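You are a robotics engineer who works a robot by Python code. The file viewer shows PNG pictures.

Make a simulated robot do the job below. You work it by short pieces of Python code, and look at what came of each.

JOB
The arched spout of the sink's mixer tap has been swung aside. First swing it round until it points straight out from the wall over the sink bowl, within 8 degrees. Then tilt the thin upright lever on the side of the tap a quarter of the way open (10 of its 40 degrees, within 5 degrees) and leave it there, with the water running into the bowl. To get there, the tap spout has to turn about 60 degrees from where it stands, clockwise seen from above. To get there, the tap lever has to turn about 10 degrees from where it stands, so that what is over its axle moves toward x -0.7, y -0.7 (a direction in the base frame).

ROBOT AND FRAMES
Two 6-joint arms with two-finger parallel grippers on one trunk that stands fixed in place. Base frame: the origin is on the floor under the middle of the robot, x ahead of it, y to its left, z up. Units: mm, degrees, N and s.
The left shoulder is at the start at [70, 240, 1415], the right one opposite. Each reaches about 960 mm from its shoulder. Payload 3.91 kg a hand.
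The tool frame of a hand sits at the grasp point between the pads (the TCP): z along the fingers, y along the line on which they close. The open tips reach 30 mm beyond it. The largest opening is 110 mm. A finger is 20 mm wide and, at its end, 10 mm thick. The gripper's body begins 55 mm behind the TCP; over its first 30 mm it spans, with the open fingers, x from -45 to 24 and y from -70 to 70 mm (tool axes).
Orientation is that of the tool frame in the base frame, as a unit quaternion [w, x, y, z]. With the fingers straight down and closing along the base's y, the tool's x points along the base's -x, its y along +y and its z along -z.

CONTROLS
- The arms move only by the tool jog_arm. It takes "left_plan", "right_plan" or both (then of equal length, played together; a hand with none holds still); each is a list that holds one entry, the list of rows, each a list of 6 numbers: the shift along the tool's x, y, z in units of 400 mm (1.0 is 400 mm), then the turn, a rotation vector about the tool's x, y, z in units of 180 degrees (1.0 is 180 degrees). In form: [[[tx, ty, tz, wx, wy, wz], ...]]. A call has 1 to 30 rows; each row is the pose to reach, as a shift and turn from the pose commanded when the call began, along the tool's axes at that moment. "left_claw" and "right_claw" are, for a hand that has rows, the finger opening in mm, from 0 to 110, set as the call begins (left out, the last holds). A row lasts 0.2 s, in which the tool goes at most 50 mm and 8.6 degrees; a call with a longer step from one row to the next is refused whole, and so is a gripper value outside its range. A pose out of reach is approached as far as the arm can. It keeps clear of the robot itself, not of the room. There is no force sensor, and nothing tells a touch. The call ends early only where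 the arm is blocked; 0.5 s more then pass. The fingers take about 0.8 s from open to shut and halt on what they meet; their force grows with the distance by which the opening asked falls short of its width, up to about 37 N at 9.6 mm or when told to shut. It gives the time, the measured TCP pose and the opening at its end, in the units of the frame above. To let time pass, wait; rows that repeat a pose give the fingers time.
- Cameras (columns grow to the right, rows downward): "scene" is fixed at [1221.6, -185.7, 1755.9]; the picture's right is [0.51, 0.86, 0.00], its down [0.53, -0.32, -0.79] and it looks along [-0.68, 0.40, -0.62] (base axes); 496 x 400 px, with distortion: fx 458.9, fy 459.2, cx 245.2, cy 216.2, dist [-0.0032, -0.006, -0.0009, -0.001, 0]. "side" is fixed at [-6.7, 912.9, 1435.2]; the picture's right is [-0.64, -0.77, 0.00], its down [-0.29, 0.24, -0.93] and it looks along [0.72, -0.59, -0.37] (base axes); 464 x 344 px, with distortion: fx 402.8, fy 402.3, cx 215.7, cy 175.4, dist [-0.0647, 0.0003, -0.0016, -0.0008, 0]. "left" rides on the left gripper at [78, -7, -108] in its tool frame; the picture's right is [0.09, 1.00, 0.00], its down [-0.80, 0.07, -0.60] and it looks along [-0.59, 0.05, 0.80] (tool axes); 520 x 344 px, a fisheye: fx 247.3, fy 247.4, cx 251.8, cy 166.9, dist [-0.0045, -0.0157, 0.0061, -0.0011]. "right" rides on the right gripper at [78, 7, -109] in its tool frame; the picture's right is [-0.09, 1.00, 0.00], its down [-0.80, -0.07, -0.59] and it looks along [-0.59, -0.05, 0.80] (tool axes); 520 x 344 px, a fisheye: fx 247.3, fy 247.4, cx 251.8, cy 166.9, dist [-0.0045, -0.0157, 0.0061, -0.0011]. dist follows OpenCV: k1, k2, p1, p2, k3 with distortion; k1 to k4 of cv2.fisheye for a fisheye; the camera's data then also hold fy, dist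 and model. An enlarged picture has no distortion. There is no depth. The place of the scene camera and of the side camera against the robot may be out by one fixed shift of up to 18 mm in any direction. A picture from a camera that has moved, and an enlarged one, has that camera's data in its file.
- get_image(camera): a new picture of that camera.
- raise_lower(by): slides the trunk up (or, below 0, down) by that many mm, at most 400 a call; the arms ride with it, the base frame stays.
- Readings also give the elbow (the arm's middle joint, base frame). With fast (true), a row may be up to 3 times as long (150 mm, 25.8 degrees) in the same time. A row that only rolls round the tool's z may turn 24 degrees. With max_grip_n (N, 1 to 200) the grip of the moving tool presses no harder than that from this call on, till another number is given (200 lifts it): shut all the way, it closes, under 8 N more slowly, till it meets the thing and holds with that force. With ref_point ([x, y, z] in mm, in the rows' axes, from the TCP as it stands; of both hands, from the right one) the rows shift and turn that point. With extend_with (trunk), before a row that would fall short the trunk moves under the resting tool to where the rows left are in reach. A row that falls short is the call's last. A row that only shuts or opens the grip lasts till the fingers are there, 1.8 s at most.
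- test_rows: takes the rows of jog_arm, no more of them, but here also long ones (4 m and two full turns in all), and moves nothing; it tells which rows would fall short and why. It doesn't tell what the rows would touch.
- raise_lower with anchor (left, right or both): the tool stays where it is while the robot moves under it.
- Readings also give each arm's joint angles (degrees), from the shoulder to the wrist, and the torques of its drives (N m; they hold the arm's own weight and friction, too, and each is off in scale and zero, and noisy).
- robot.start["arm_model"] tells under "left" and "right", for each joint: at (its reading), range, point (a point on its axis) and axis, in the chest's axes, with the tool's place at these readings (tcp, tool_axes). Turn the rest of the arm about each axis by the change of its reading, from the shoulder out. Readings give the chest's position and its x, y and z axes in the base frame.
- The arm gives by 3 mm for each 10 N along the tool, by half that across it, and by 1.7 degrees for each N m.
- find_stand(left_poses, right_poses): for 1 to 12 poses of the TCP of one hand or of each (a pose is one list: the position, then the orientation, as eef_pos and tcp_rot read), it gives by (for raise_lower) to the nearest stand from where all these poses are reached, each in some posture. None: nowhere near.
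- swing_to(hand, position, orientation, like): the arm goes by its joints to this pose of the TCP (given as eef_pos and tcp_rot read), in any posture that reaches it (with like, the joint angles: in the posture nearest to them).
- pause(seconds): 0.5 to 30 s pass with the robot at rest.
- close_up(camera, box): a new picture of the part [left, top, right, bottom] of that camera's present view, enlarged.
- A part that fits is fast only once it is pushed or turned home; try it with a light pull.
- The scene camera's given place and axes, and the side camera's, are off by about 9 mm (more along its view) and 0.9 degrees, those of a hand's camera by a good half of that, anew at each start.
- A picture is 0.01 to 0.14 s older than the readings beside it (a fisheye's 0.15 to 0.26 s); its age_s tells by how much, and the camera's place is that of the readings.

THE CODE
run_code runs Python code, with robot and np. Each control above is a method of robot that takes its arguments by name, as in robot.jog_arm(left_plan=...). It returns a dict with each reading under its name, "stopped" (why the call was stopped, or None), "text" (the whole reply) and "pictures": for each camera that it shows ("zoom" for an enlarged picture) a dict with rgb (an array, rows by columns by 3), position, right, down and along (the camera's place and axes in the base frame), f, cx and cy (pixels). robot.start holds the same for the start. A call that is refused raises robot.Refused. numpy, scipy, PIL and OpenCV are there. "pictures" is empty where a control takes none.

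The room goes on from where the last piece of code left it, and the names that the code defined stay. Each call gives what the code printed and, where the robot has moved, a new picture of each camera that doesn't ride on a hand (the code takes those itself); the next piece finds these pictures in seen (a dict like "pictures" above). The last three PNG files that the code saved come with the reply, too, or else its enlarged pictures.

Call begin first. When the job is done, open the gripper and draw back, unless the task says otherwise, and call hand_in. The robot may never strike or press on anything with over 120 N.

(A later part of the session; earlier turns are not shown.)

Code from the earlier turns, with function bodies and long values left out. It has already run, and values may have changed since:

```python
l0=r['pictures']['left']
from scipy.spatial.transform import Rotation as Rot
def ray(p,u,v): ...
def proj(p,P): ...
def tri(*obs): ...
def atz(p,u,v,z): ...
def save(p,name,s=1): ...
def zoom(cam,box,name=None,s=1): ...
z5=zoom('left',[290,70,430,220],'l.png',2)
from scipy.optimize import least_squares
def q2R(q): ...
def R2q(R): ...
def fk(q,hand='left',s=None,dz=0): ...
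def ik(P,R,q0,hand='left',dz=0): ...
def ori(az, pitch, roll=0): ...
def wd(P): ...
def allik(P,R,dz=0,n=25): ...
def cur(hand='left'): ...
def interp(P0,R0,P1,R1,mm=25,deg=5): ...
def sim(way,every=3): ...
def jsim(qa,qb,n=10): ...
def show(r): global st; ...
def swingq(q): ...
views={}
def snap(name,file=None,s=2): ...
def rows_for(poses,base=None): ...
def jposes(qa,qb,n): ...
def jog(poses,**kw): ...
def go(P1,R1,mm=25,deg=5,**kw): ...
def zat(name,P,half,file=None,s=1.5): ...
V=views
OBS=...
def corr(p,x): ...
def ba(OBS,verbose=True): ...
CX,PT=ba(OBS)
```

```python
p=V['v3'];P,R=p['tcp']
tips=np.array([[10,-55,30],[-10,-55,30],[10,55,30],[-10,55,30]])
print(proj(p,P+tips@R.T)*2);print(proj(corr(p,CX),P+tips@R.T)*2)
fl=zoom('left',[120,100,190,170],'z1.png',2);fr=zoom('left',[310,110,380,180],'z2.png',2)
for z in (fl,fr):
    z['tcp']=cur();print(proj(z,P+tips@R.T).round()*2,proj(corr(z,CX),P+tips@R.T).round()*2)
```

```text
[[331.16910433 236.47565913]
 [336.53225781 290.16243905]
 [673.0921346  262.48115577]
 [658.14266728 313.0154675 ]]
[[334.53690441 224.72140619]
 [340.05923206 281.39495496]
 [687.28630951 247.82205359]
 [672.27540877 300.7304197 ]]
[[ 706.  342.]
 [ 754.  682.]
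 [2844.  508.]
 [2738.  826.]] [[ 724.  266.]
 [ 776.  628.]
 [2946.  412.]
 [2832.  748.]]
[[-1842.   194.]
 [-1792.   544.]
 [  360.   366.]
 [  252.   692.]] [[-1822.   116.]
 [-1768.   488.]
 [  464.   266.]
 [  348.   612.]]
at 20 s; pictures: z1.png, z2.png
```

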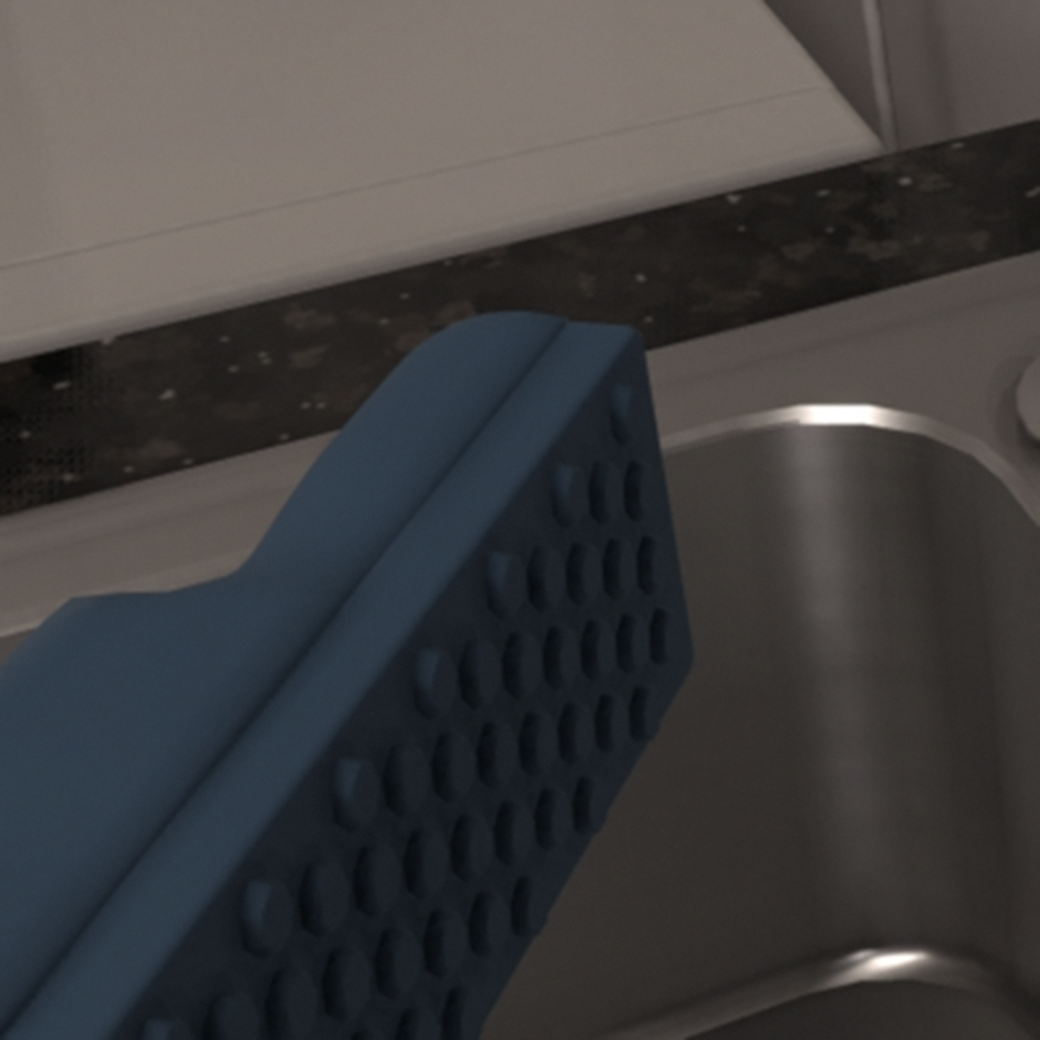

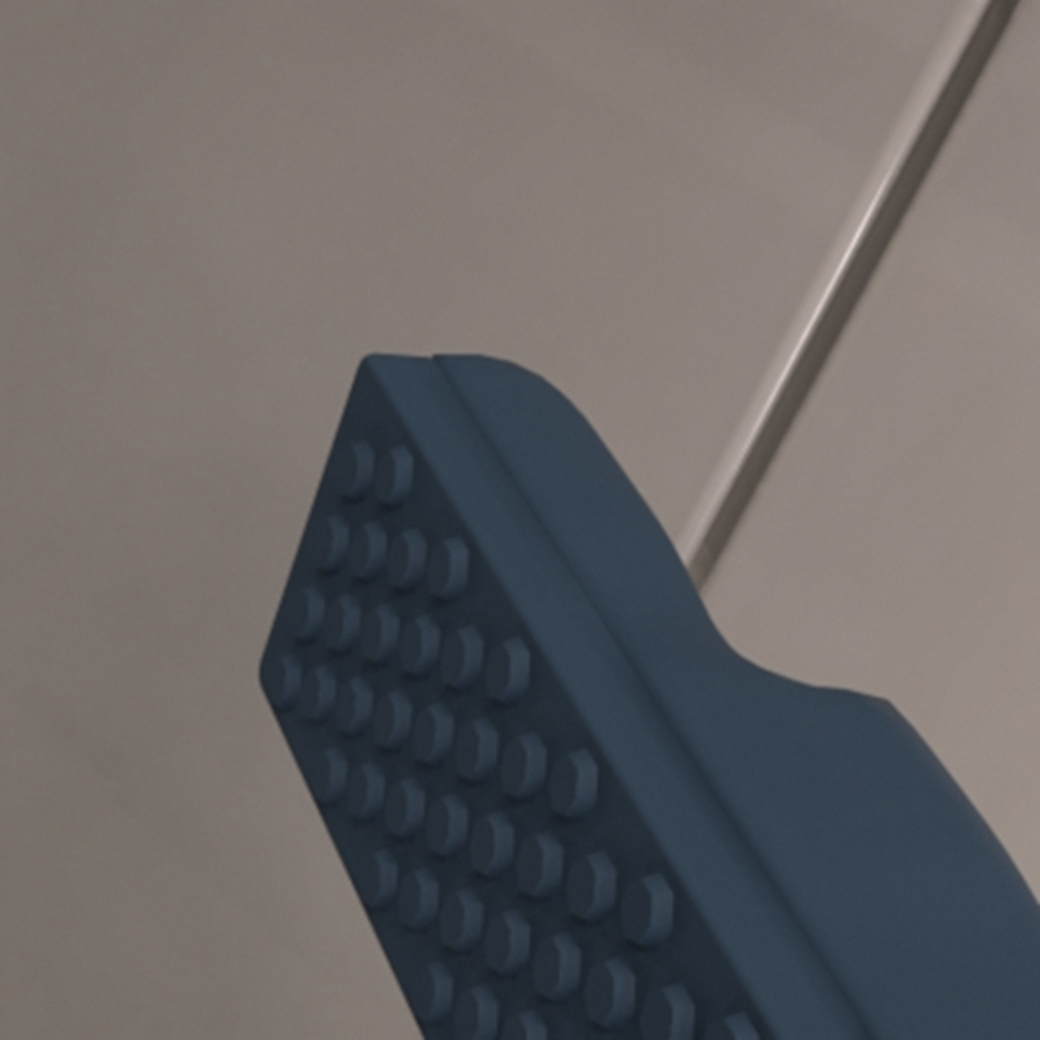

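```python
FT=[(fl,640,330,[10,-55.7,30]),(fl,692,664,[-10,-55.7,30]),(fr,366,356,[10,55.7,30]),(fr,260,678,[-10,55.7,30])]
def grp(n): return {'z5':'l0'}.get(n,n[:2] if n[0]=='v' else n.split('_')[0])
def ba(OBS):
    names=list(OBS);X0=np.array([tri(*[(V[n],u/2,v/2) for n,u,v in OBS[k]])[0] for k in names])
    G=sorted({grp(n) for k in names for n,_,_ in OBS[k]});ng=len(G);o0=6+6*ng
    def cam(n,x): g=G.index(grp(n));return corr(V[n],x[:6]+x[6+6*g:12+6*g])
    def f(x):
        r=[x[:3]/3,x[3:6]/.4,(x[6:o0].reshape(-1,6)/[.7,.7,.7,.15,.15,.15]).ravel()]
        for z,u,v,T in FT:
            P,R=z['tcp'];o,d=ray(corr(z,x[:6]),u/2,v/2);w=P+R@T-o;r.append((w-d*(w@d))/.7)
        for i,k in enumerate(names):
            X=x[o0+3*i:o0+3+3*i]
            for n,u,v in OBS[k]:
                o,d=ray(cam(n,x),u/2,v/2);w=X-o;r.append((w-d*(w@d))/(0.5 if V[n]['f']>400 else 1.5))
        return np.concatenate(r)
    o=least_squares(f,np.r_[np.zeros(o0),X0.ravel()],loss='soft_l1',f_scale=2,max_nfev=30)
    cx=o.x[:6];print('mount',cx.round(2));print(dict(zip(G,o.x[6:o0].reshape(-1,6).round(2).tolist())));out={}
    for i,k in enumerate(names):
        X,res=tri(*[(cam(n,o.x),u/2,v/2) for n,u,v in OBS[k]]);out[k]=X;print(k,X,res)
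    return cx,out
CX,PT=ba(OBS)
T=np.array([PT[k] for k in('tC','tB','tA','tD')]);d=np.linalg.svd(T[:,:2]-T[:,:2].mean(0))[2][0];print('wall dir',np.degrees(np.arctan2(d[1],d[0])))
s=PT['aertop']-PT['collar'];print('spout az',np.degrees(np.arctan2(s[1],s[0])),np.hypot(*s[:2]))
```

```text
mount [-2.28  1.48  1.71  0.04  0.06 -0.03]
{'l0': [-0.69, 0.13, -0.6, 0.34, -0.71, -0.2], 'v1': [-0.2, 0.28, -0.27, -0.32, 0.2, 0.12], 'v2': [-0.02, -0.21, -0.32, -0.03, -0.08, 0.11], 'v3': [-0.7, -0.29, 0.34, -0.02, -0.03, -0.1], 'w2': [0.12, -0.36, 0.05, 0.12, 0.05, 0.07]}
levertip [ 586.3  730.6 1016.1] [0.3, 0.2, 0.1]
leverbase [583.7 733.6 928. ] [0.5, 0.5, 0.7]
reddot [569.4 723.9 910.7] [0.1, 0.1, 0.1]
collar [539.4 778.  941.8] [0.7, 0.7, 1.3]
basering [541.3 777.5 862.6] [1.4, 0.8, 0.8, 2.4]
aertop [ 587.7  591.2 1082.3] [0.5, 1.2, 1.6]
tA [ 769.9  640.3 1166.3] [1.5, 0.1, 0.3, 1.4]
tB [ 624.7  785.5 1163.9] [0.5, 0.5]
tC [ 480.4  928.6 1163.6] [1.1, 1.1, 1.1, 3.2]
tD [ 908.1  494.2 1168.9] [0.8, 0.9, 0.8, 0.9]
plug [401.2 905.6 882.5] [2.1, 1.3, 1.1]
wall dir -45.39894630597797
spout az -75.50280734583501 192.94333365006418
at 20 s; pictures: none, as the robot has not moved
```

```python
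def wd(P): P=np.array(P); return (1410-P[...,0]-P[...,1])/2**.5
PIV=np.array([539.5,777.7]);RS=192
def sp(a,z=1103,r=RS): return np.array([PIV[0]+r*np.cos(np.radians(a)),PIV[1]+r*np.sin(np.radians(a)),z])
Rg=ori(103,5);Pg=sp(-75.5)
sim([(Pg-Rg[:,2]*80,Rg),(Pg,Rg)]+[(sp(a),ori(np.interp(a,[-135.3,-75.5],[72,103]),5)) for a in(-90,-105,-120,-135.3)]+[(sp(-135.3)-ori(72,5)[:,2]*80,ori(72,5))],every=10)
r=go(Pg-Rg[:,2]*80,Rg,left_claw=70)
p=snap('v4','l.png');a=zat('v4a',Pg,60,'z1.png',2)
print(proj(corr(a,CX),[sp(-75.5,1082),sp(-75.5,1064)])*2)
```

```text
[ 619.  435. 1185.] [  34.    1.    0.   80.  -86. -103. -112.] 0.0 el [ 316.  248. 1085.] 599 wr [ 654.  250. 1210.] 358
[ 606.  514. 1110.] [  30.   10.    0.   71.  -78. -101. -101.] 0.0 el [ 292.  307. 1076.] 574 wr [ 648.  330. 1127.] 306

[ 601.  534. 1108.] [  30.   12.    0.   71.  -76. -100. -100.] 0.0 el [ 287.  322. 1076.] 566 wr [ 644.  349. 1125.] 295
[ 588.  592. 1103.] [ 28.  18.   0.  70. -70. -98. -99.] 0.0 el [ 274.  364. 1081.] 546 wr [ 630.  407. 1120.] 263

[ 564.  589. 1103.] [  23.   19.    0.   79.  -68.  -96. -101.] 0.0 el [ 239.  372. 1065.] 565 wr [ 594.  402. 1120.] 293
[ 540.  586. 1103.] [  17.   20.    0.   86.  -66.  -95. -103.] 0.0 el [ 203.  382. 1054.] 583 wr [ 558.  397. 1120.] 322

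[ 523.  588. 1103.] [  13.   22.    0.   91.  -64.  -94. -104.] 0.0 el [ 179.  393. 1051.] 593 wr [ 532.  399. 1120.] 339
[ 490.  592. 1103.] [   6.   26.    0.   99.  -59.  -93. -104.] 0.0 el [ 129.  419. 1051.] 610 wr [ 482.  403. 1120.] 371

[ 474.  599. 1103.] [   2.   29.    0.  102.  -55.  -92. -102.] 0.0 el [ 104.  438. 1058.] 614 wr [ 458.  410. 1120.] 383
[ 444.  611. 1103.] [ -6.  36.   0. 108. -49. -91. -98.] 0.0 el [  56.  479. 1083.] 619 wr [ 410.  425. 1120.] 406

[ 430.  622. 1103.] [-10.  40.   0. 110. -45. -90. -95.] 0.0 el [  34.  504. 1105.] 616 wr [ 388.  437. 1120.] 413
[ 403.  643. 1103.] [-20.  51.   0. 113. -38. -89. -85.] 0.0 el [  -0.  557. 1167.] 603 wr [ 344.  463. 1120.] 426

[ 397.  624. 1105.] [-21.  49.   0. 115. -40. -91. -87.] 0.0 el [  -6.  546. 1155.] 615 wr [ 338.  444. 1121.] 444
[ 378.  567. 1110.] [-21.  39.   0. 122. -49. -92. -95.] 0.0 el [ -23.  498. 1112.] 661 wr [ 320.  387. 1127.] 497

t 21.6 stopped None pos [605.8, 516.1, 1108.6] rot [-0.528, 0.46, 0.575, 0.423] open 69.9 
 q [29.6, 9.6, 0.0, 71.9, -78.5, -100.3, -100.8] tq [26.36, 3.88, -0.45, 7.62, -0.76, 0.47, -0.08] el [288.0, 308.2, 1075.5] chest [5.0, -0.1, 1414.3]
[[498.17514458 730.25031169]
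 [486.77465985 865.18686903]]
at 22 s; pictures: scene, side, l.png, z1.png
```

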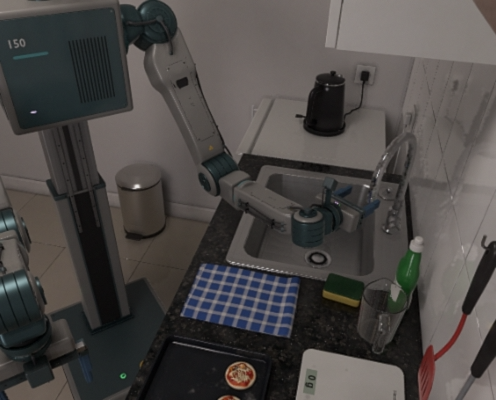

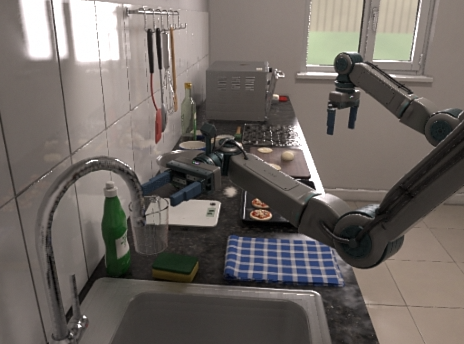

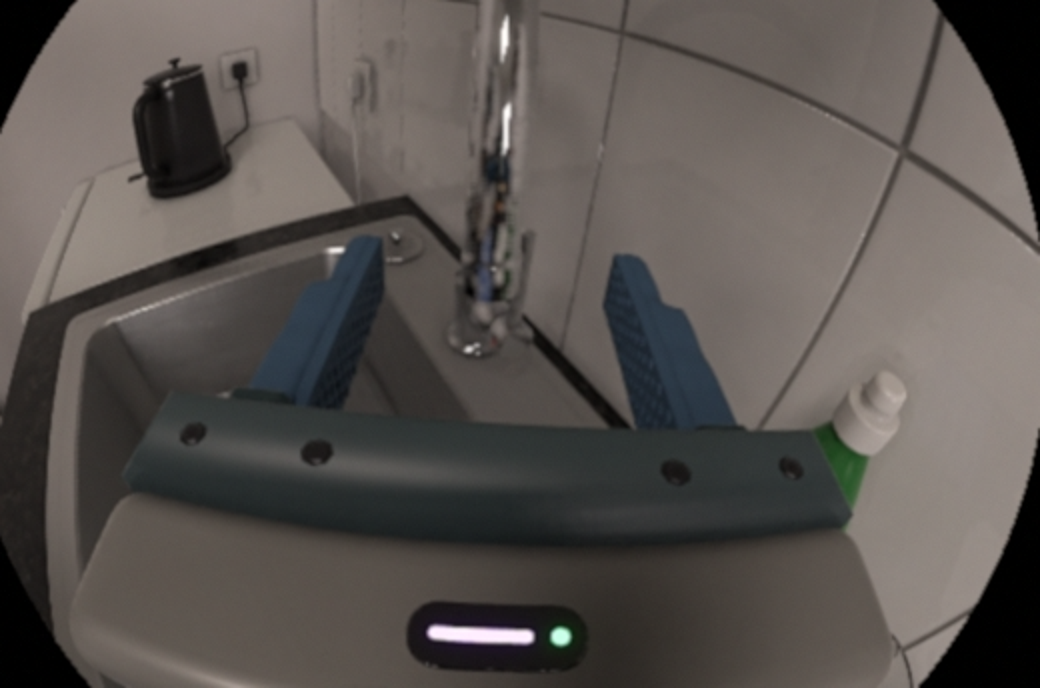

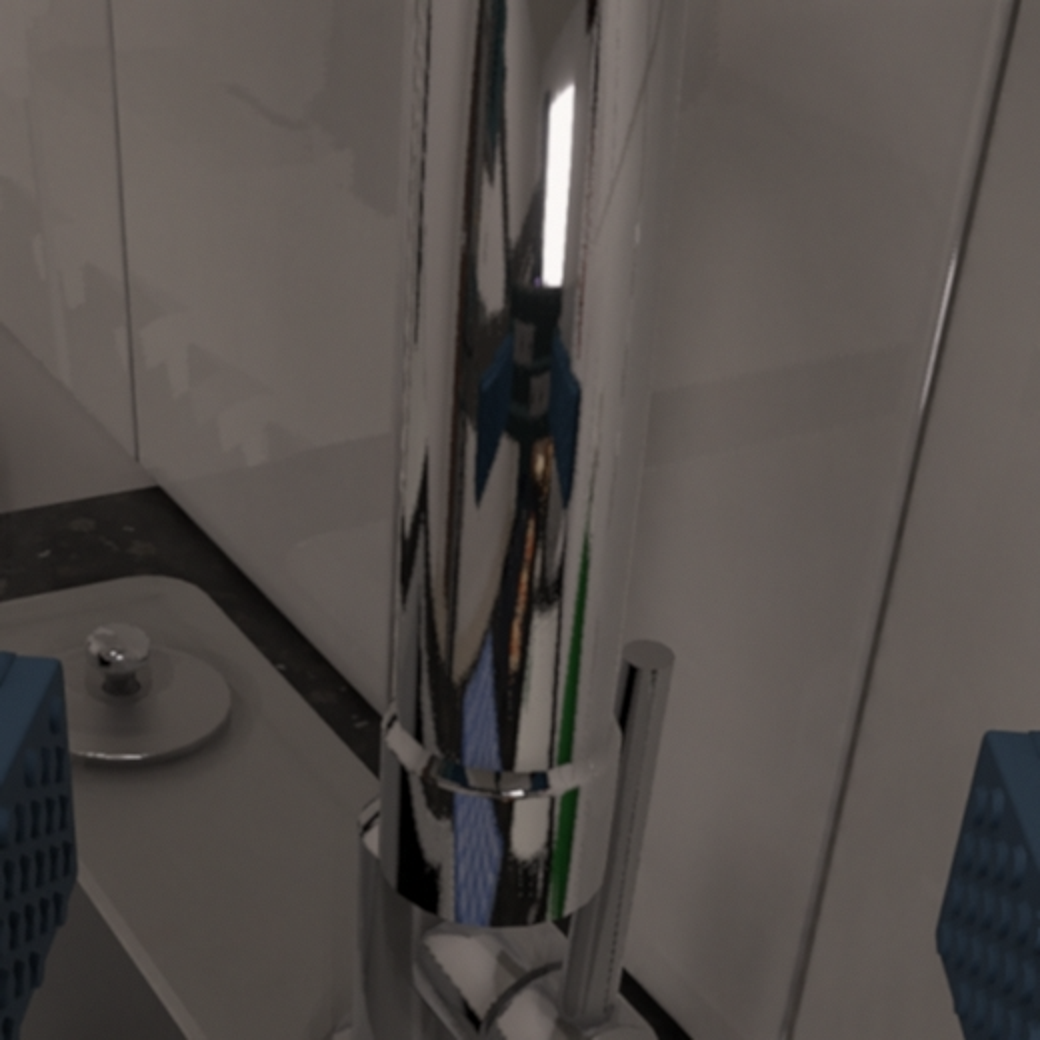

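```python
r=go(Pg,Rg,mm=15)
r=robot.jog_arm(left_plan=[[[0]*6]*3],left_claw=0,max_grip_n=14);show(r)
r=robot.pause(seconds=0.6);show(r)
p=snap('g0','l.png')
```

```text
t 24.0 stopped None pos [588.0, 590.6, 1103.6] rot [-0.528, 0.46, 0.578, 0.42] open 69.9 
 q [28.2, 17.6, 0.0, 71.0, -70.6, -98.1, -99.2] tq [25.37, 5.33, -0.24, 7.92, -0.99, 0.29, -0.08] el [271.7, 361.3, 1077.9] chest [5.4, 1.1, 1412.9]
t 28.8 stopped None pos [588.0, 591.7, 1104.2] rot [-0.529, 0.459, 0.578, 0.419] open 22.7 
 q [28.1, 17.7, 0.0, 71.2, -70.3, -98.2, -99.5] tq [26.56, 6.08, -0.42, 8.21, -0.89, 1.1, -0.06] el [272.4, 365.1, 1078.3] chest [6.1, 1.2, 1415.0]
t 29.4 stopped None pos [588.0, 591.7, 1104.2] rot [-0.529, 0.459, 0.578, 0.419] open 22.7 
 q [28.1, 17.7, 0.0, 71.2, -70.3, -98.2, -99.5] tq [26.9, 5.77, -0.03, 8.32, -0.93, 0.99, 0.07] el [272.4, 365.1, 1078.3] chest [6.1, 1.2, 1415.0]
at 29 s; pictures: scene, side, l.png
```

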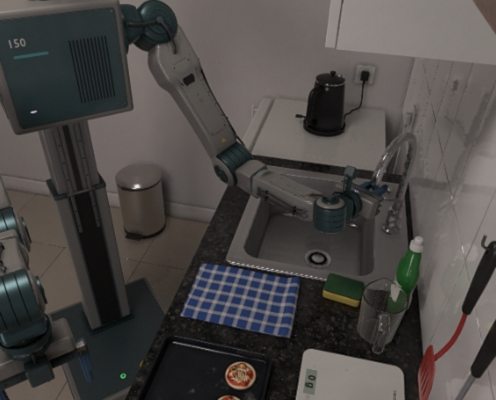

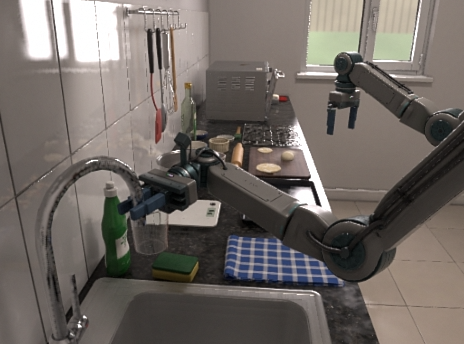

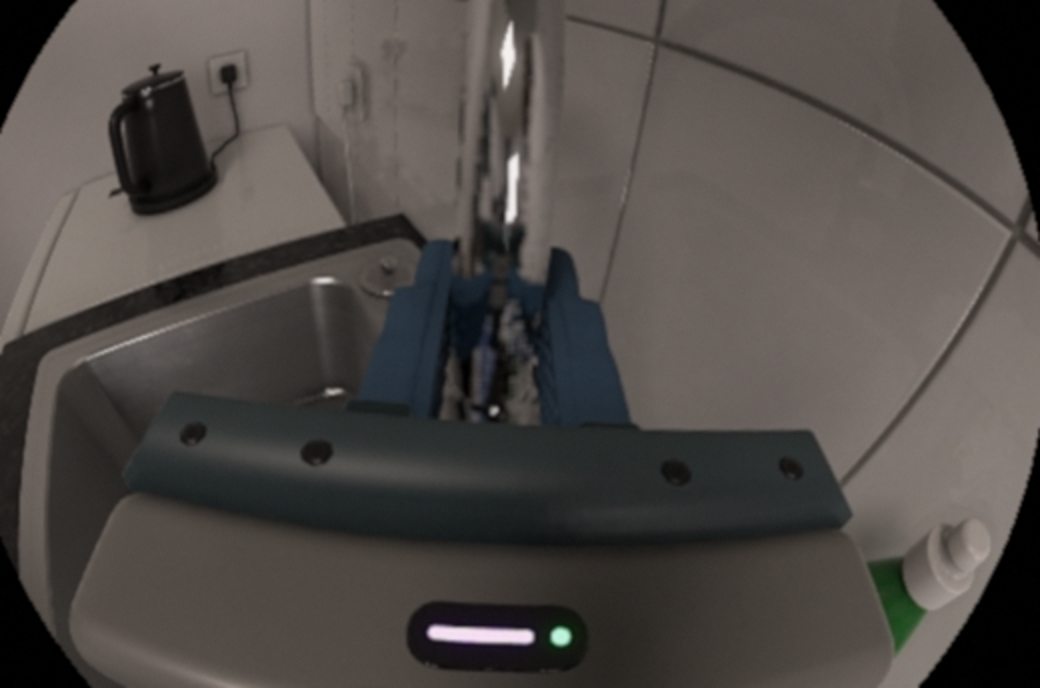

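```python
def arc(a0,a1,n): return [(sp(a),ori(np.interp(a,[-135.3,-75.5],[72,103]),5)) for a in np.linspace(a0,a1,n+1)[1:]]
r=jog(arc(-75.5,-105,15))
P,R=cur();s=P[:2]-PIV;print(np.degrees(np.arctan2(s[1],s[0])),np.hypot(*s))
p=snap('g1','l.png')
```

```text
t 33.1 stopped None pos [490.2, 590.4, 1105.2] rot [-0.465, 0.535, 0.51, 0.488] open 22.7 
 q [5.5, 26.2, 0.0, 100.1, -58.4, -93.1, -104.1] tq [14.05, 9.27, 0.0, 7.49, -1.17, 0.21, -0.01] el [125.6, 421.6, 1047.8] chest [6.5, 0.8, 1415.0]
-104.74657428288408 193.67958075130178
at 33 s; pictures: scene, side, l.png
```

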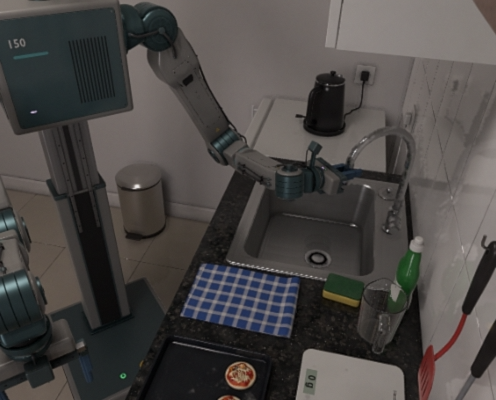

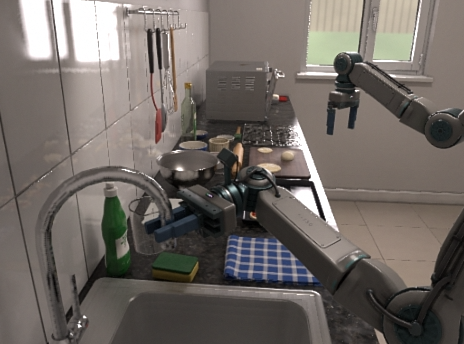

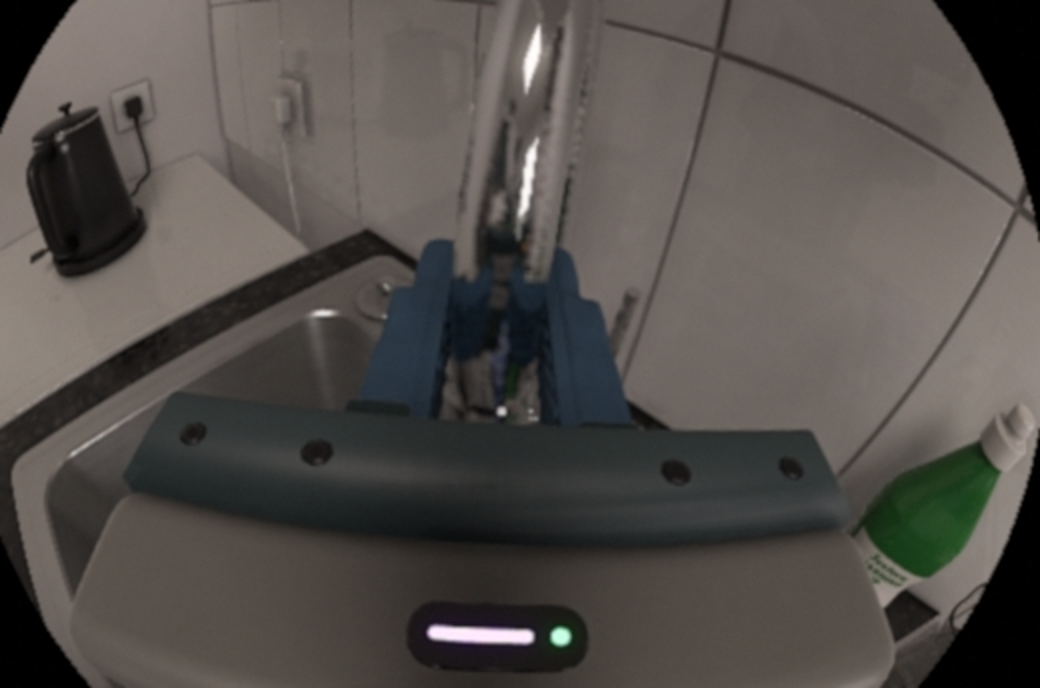

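```python
r=jog(arc(-105,-135.4,16))
P,R=cur();s=P[:2]-PIV;print(np.degrees(np.arctan2(s[1],s[0])),np.hypot(*s))
p=snap('g2','z1.png')
if r['stopped'] is None:
    r=robot.jog_arm(left_plan=[[[0]*6]*3],left_claw=70);show(r)
    P,R=cur()
    if r['left_opening']>60: r=go(P-R[:,2]*85,R,mm=15)
    p=snap('v5','l.png');a=zat('v5a',sp(-135.3,1085),60,'z2.png',2)
    print(proj(corr(a,CX),[sp(-135.3,1082),sp(-135.3,1064)])*2)
```

```text
t 36.8 stopped None pos [404.1, 642.4, 1103.0] rot [-0.4, 0.593, 0.434, 0.548] open 22.7 
 q [-20.4, 50.6, 0.0, 113.1, -39.0, -89.6, -84.9] tq [1.6, 10.59, -0.2, 4.5, 0.15, -0.4, 0.0] el [-1.0, 557.6, 1163.4] chest [3.8, 1.2, 1413.1]
-135.02116578385915 191.41381872790691
t 38.0 stopped None pos [403.1, 643.7, 1101.2] rot [-0.4, 0.595, 0.434, 0.546] open 70.6 
 q [-20.5, 50.8, 0.0, 113.3, -38.4, -89.7, -84.9] tq [4.86, 11.59, 0.12, 4.87, -0.79, 0.06, 0.02] el [-1.6, 558.7, 1167.5] chest [3.3, 3.0, 1414.7]
t 39.6 stopped None pos [375.9, 562.7, 1108.6] rot [-0.4, 0.596, 0.433, 0.546] open 70.6 
 q [-21.0, 38.1, 0.0, 123.0, -50.0, -92.5, -95.6] tq [3.21, 9.05, 0.53, 6.84, -0.94, 0.4, 0.04] el [-27.1, 489.1, 1105.1] chest [2.3, 1.5, 1415.1]
[[509.06298957 568.4572527 ]
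 [496.00504482 705.49634567]]
at 40 s; pictures: scene, side, z1.png, l.png, z2.png
```

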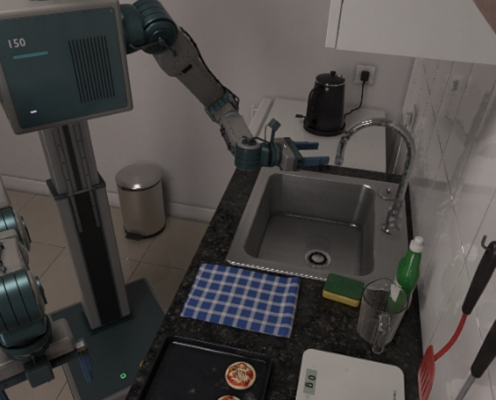

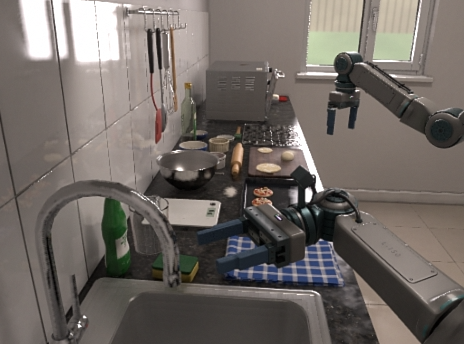

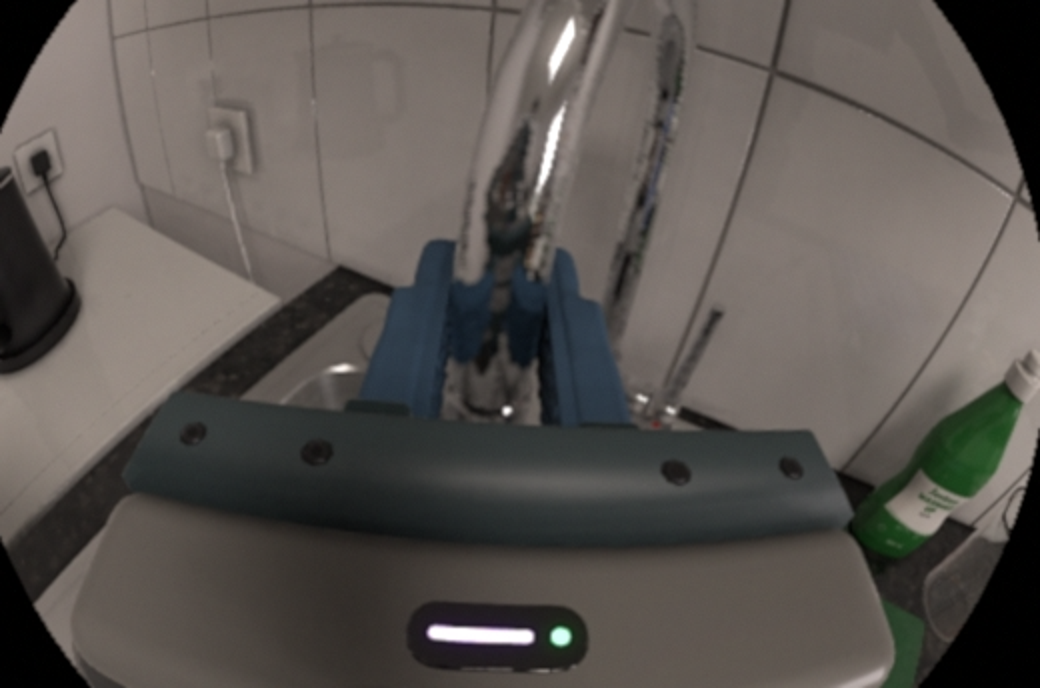

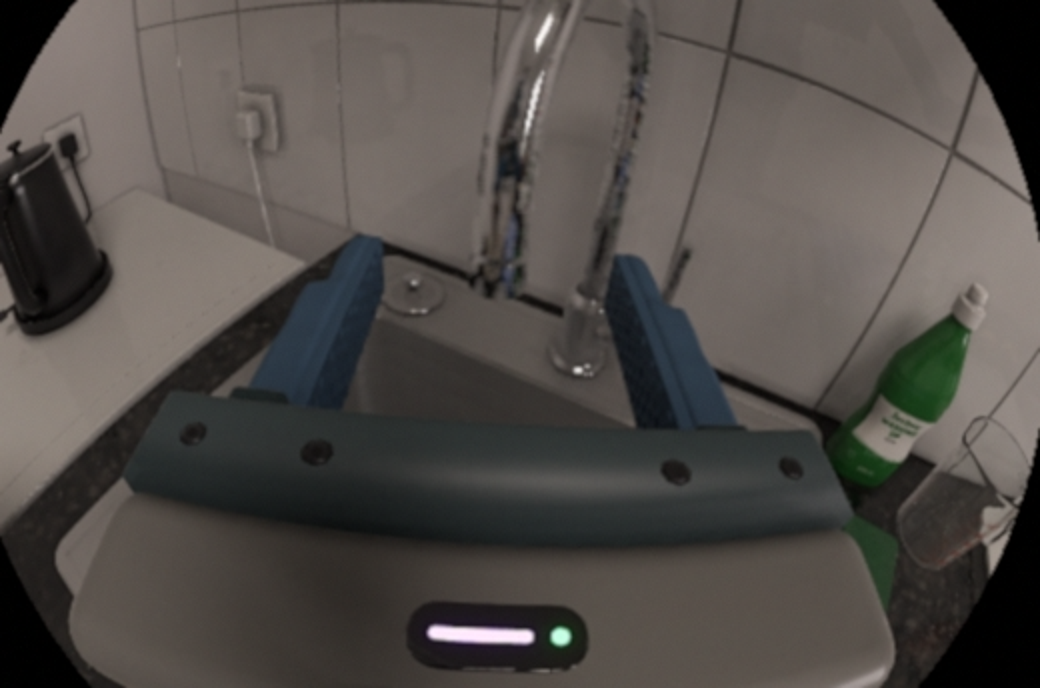

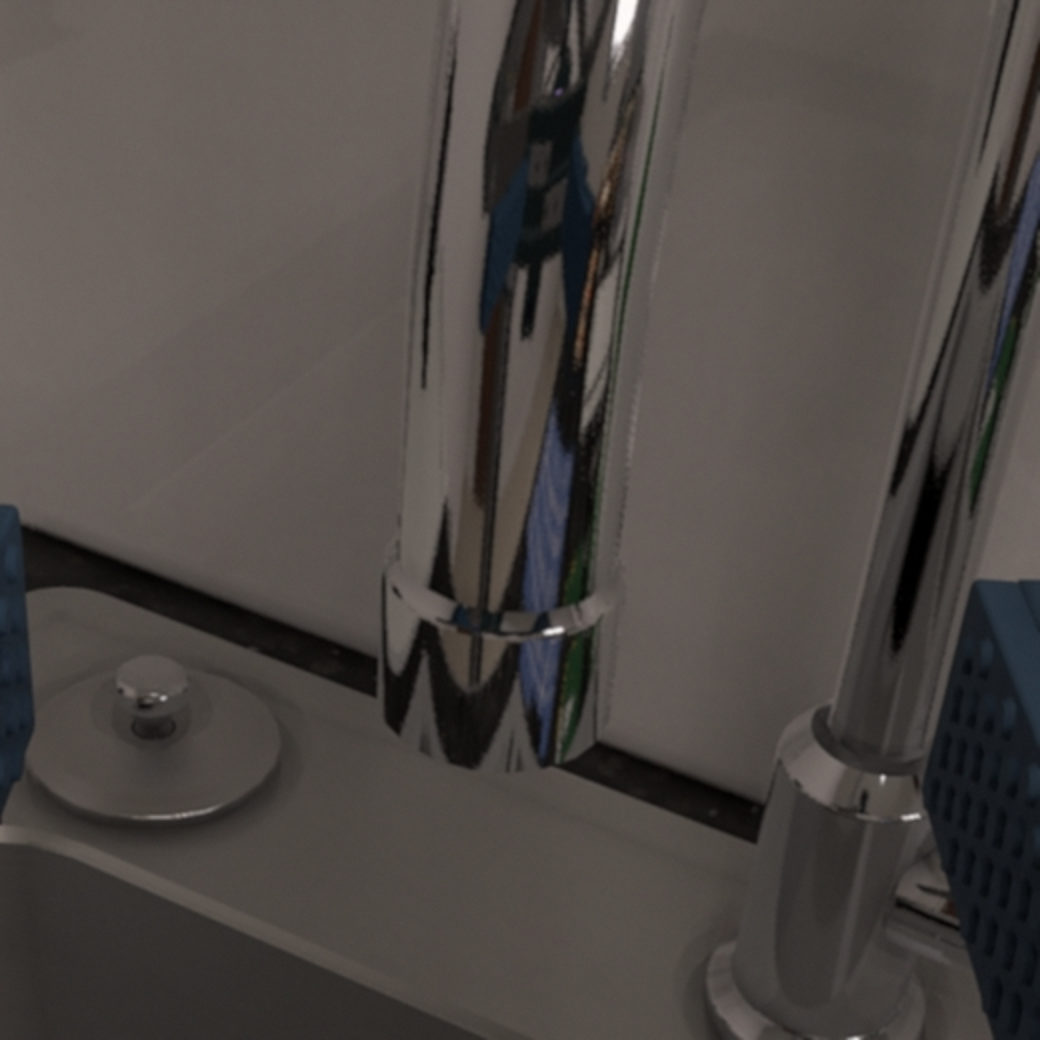

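```python
nrm=np.array([np.cos(np.radians(-135.3)),np.sin(np.radians(-135.3)),0]);tw=np.array([-nrm[1],nrm[0],0]);print(tw)
LG=PT['leverbase']+(PT['levertip']-PT['leverbase'])*(995-928)/(1016.1-928);print(LG)
Rl=ori(80,10);Pl=LG-Rl[:,2]*10
way=[([520,520,1090],ori(80,10)),(Pl-Rl[:,2]*75,Rl),(Pl,Rl)]
sim(way,every=4)
r=go(*way[0],left_claw=36)
r=go(*way[1])
p=snap('v6','l.png');a=zat('v6a',[575,740,965],55,'z1.png',2)
print(proj(corr(a,CX),[PT[k] for k in('levertip','leverbase','reddot','collar')])*2)
```

```text
[ 0.7033947  -0.71079947  0.        ]
[585.67729852 731.3185017  995.        ]
[ 396.  557. 1106.] [ -16.   33.    0.  120.  -52.  -90. -100.] 0.0 el [  -4.  464. 1080.] 672 wr [ 342.  375. 1124.] 490
[ 479.  532. 1095.] [   0.   20.    0.  108.  -59.  -87. -108.] 0.0 el [  92.  381. 1032.] 662 wr [ 439.  349. 1123.] 440
[ 520.  520. 1090.] [   8.   16.    0.  101.  -62.  -87. -109.] 0.0 el [ 140.  350. 1027.] 651 wr [ 487.  336. 1123.] 415

[ 527.  538. 1079.] [   8.   18.    0.   98.  -60.  -86. -107.] 0.0 el [ 143.  364. 1032.] 639 wr [ 495.  354. 1112.] 397
[ 557.  612. 1033.] [ 12.  23.   0.  83. -56. -78. -97.] 0.0 el [ 165.  402. 1052.] 596 wr [ 524.  428. 1066.] 324
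[ 571.  649. 1010.] [ 15.  25.   0.  74. -55. -73. -93.] 0.0 el [ 182.  414. 1062.] 576 wr [ 539.  465. 1043.] 288

[ 574.  667. 1007.] [ 16.  26.   0.  71. -55. -72. -92.] 0.0 el [ 188.  422. 1068.] 566 wr [ 542.  483. 1039.] 273
[584. 722. 997.] [ 20.  29.   0.  60. -54. -65. -88.] 0.0 el [ 209.  441. 1087.] 537 wr [ 551.  537. 1030.] 227

t 41.6 stopped None pos [521.3, 520.6, 1089.7] rot [-0.415, 0.584, 0.494, 0.492] open 42.8 
 q [7.1, 15.7, 0.0, 102.3, -62.3, -87.3, -109.4] tq [14.66, 5.57, -0.13, 7.58, -0.74, 0.56, 0.06] el [137.3, 351.6, 1023.4] chest [2.7, 1.7, 1415.1]
t 43.7 stopped None pos [570.7, 651.2, 1010.2] rot [-0.414, 0.587, 0.491, 0.493] open 36.3 
 q [13.8, 25.6, 0.0, 75.3, -54.9, -73.9, -93.2] tq [18.1, 8.9, 0.26, 7.7, -0.74, 0.36, -0.06] el [176.8, 417.0, 1061.1] chest [3.2, 1.4, 1413.8]
[[ 694.95844226  122.31046442]
 [ 595.55313052  839.11380196]
 [ 475.03222695 1010.97579072]
 [ 184.91767682  513.74450527]]
at 44 s; pictures: scene, side, l.png, z1.png
```

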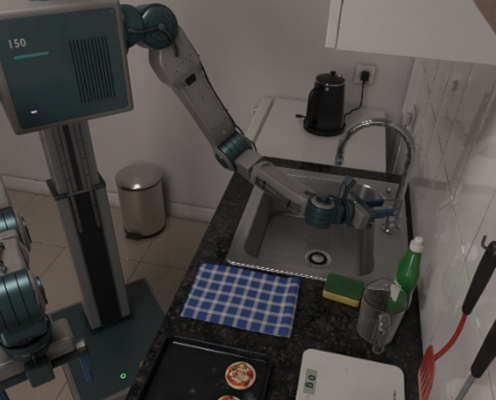

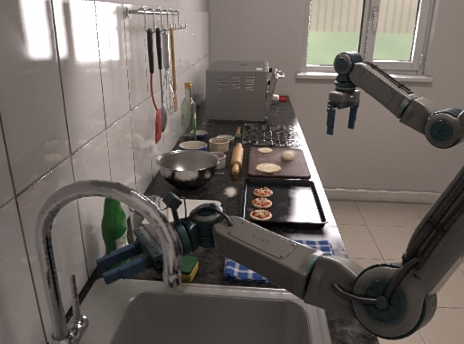

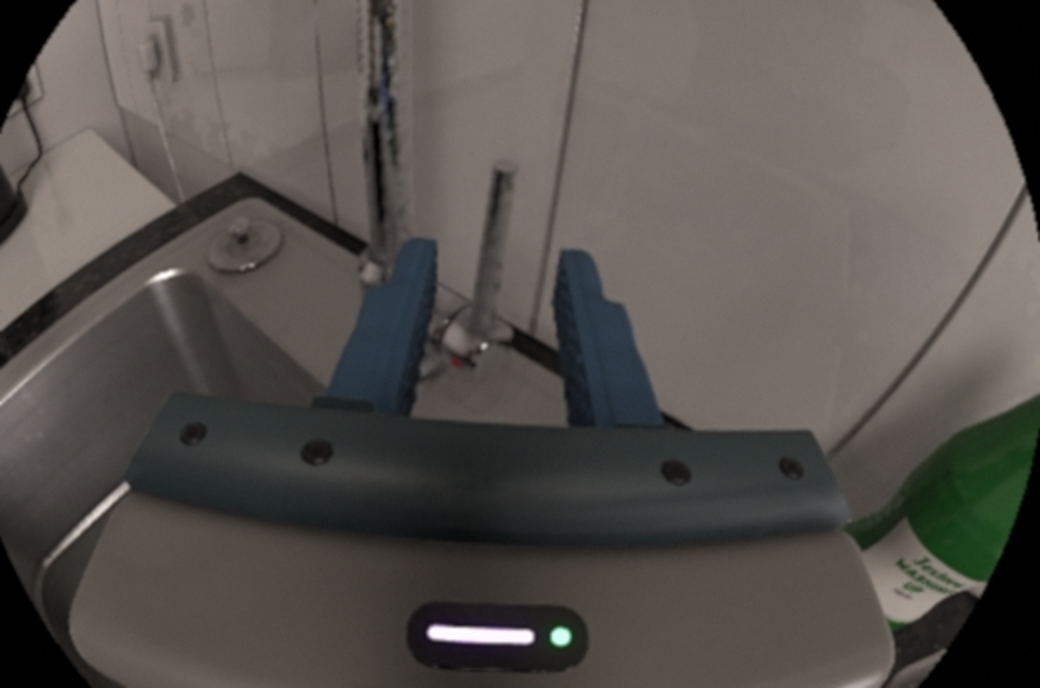

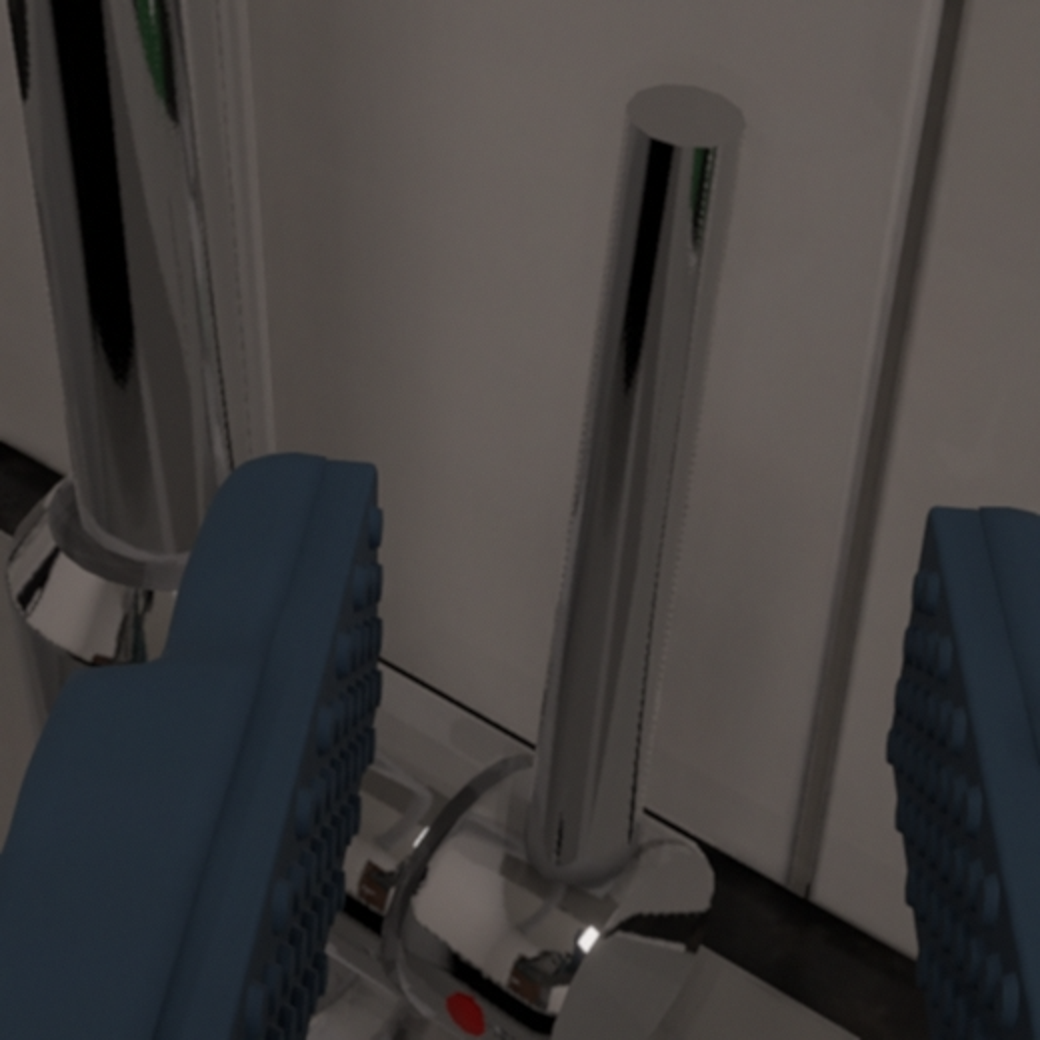

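```python
Pl2=Pl-Rl[:,1]*0.8*np.sign(Rl[0,1])
r=go(Pl2,Rl,mm=10)
p=snap('v7','z1.png')
r=robot.jog_arm(left_plan=[[[0]*6]*3],left_claw=0,max_grip_n=14);show(r)
r=robot.pause(seconds=0.6);show(r)
p=snap('g3','l.png');zs0=zoom('side',[30,260,110,344],'z2.png',2)
```

```text
t 45.9 stopped None pos [583.4, 720.3, 996.7] rot [-0.411, 0.586, 0.494, 0.494] open 36.3 
 q [18.6, 29.8, 0.0, 62.7, -53.3, -66.1, -87.9] tq [19.89, 10.67, -0.37, 7.08, -0.73, 0.0, -0.04] el [199.3, 441.3, 1082.4] chest [3.4, 1.7, 1413.8]
t 48.6 stopped None pos [584.2, 720.0, 996.8] rot [-0.414, 0.588, 0.492, 0.491] open 12.2 
 q [18.6, 29.8, 0.0, 62.8, -53.2, -66.3, -88.6] tq [22.05, 9.42, 0.52, 7.19, -0.8, 0.76, 0.21] el [204.1, 440.1, 1083.6] chest [2.7, 1.6, 1413.8]
t 49.2 stopped None pos [584.2, 720.0, 996.8] rot [-0.414, 0.588, 0.492, 0.491] open 12.2 
 q [18.6, 29.8, 0.0, 62.8, -53.2, -66.3, -88.6] tq [22.05, 9.85, 0.04, 7.65, -0.79, 0.89, 0.22] el [204.1, 440.1, 1083.6] chest [2.7, 1.6, 1413.8]
at 49 s; pictures: scene, side, z1.png, l.png, z2.png
```

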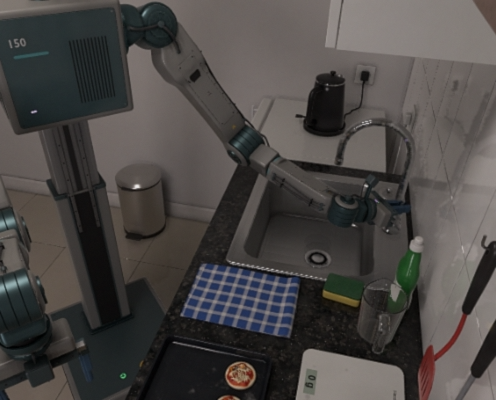

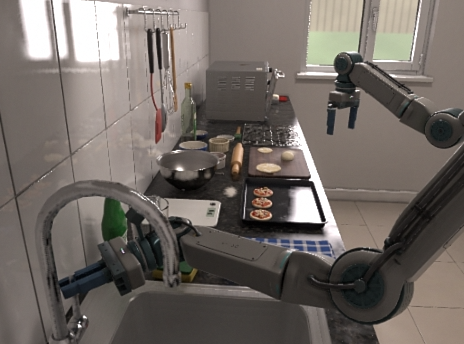

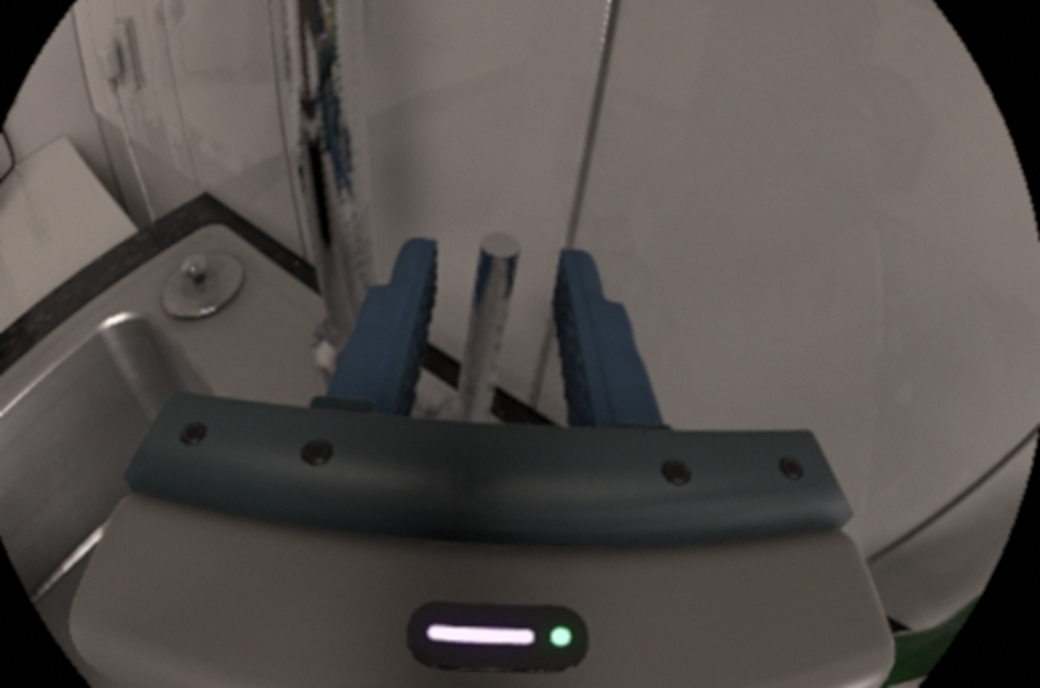

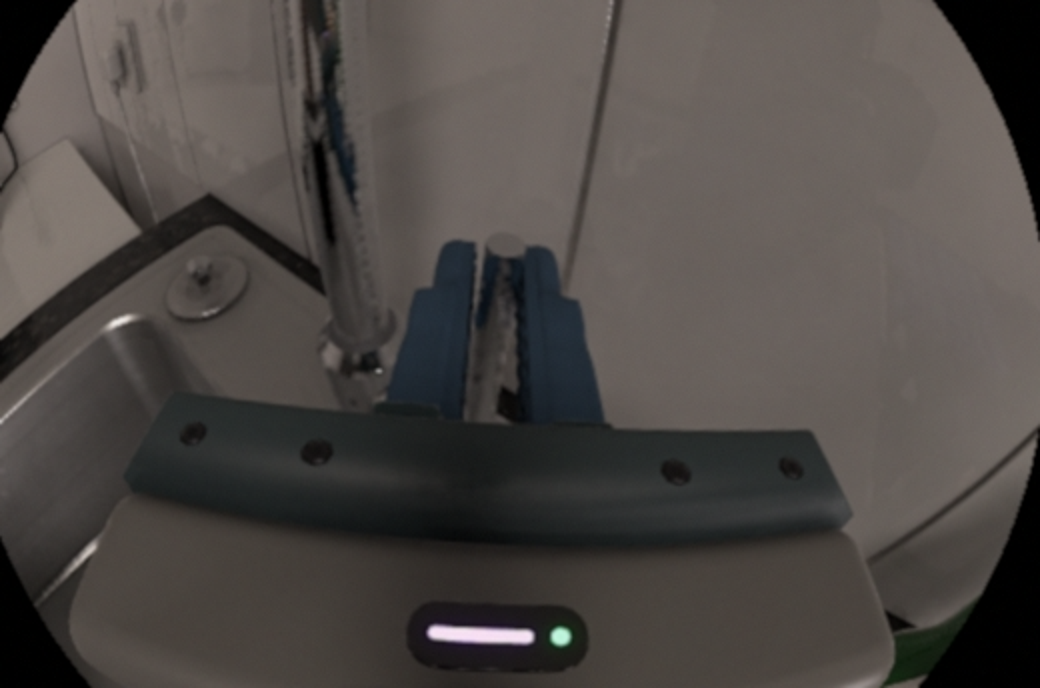

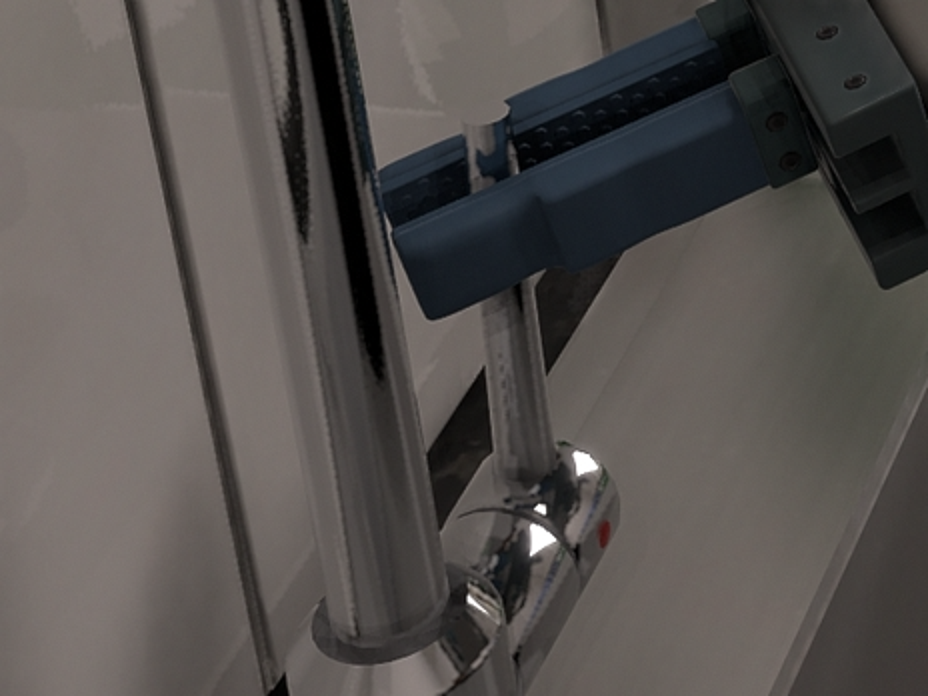

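```python
AX=np.array([583.2,734.1,910.7])
def rotax(P,R,deg):
    Q=Rot.from_rotvec(tw*np.radians(deg)).as_matrix();return AX+Q@(P-AX),Q@R
P0,R0=cur()
r=jog([rotax(P0,R0,d) for d in np.linspace(0,10.3,9)[1:]])
P,R=cur();print('expected',rotax(P0,R0,10.3)[0].round(1),'turn',np.degrees(Rot.from_matrix(R@R0.T).as_rotvec())@tw)
p=snap('g4','l.png');zs1=zoom('side',[30,260,110,344],'z2.png',2)
for d in (0,5,10,15):
    print(d,(proj(zs1,rotax(PT['levertip'],R0,d)[0])-proj(zs1,PT['levertip']))*2+[487,112])
```

```text
t 51.4 stopped None pos [574.5, 710.6, 994.6] rot [-0.418, 0.528, 0.484, 0.558] open 12.9 
 q [16.6, 28.2, 0.0, 61.6, -65.0, -66.2, -75.3] tq [15.98, 8.3, 0.19, 6.31, -0.21, -0.34, 0.25] el [195.7, 432.9, 1074.6] chest [4.9, 1.2, 1413.6]
expected [573.4 709.3 993.8] turn 10.360889236949092
0 [[487. 112.]]
5 [[528.02137839 116.24057633]]
10 [[569.24467437 123.5354765 ]]
15 [[610.30109743 133.82469808]]
at 52 s; pictures: scene, side, l.png, z2.png
```

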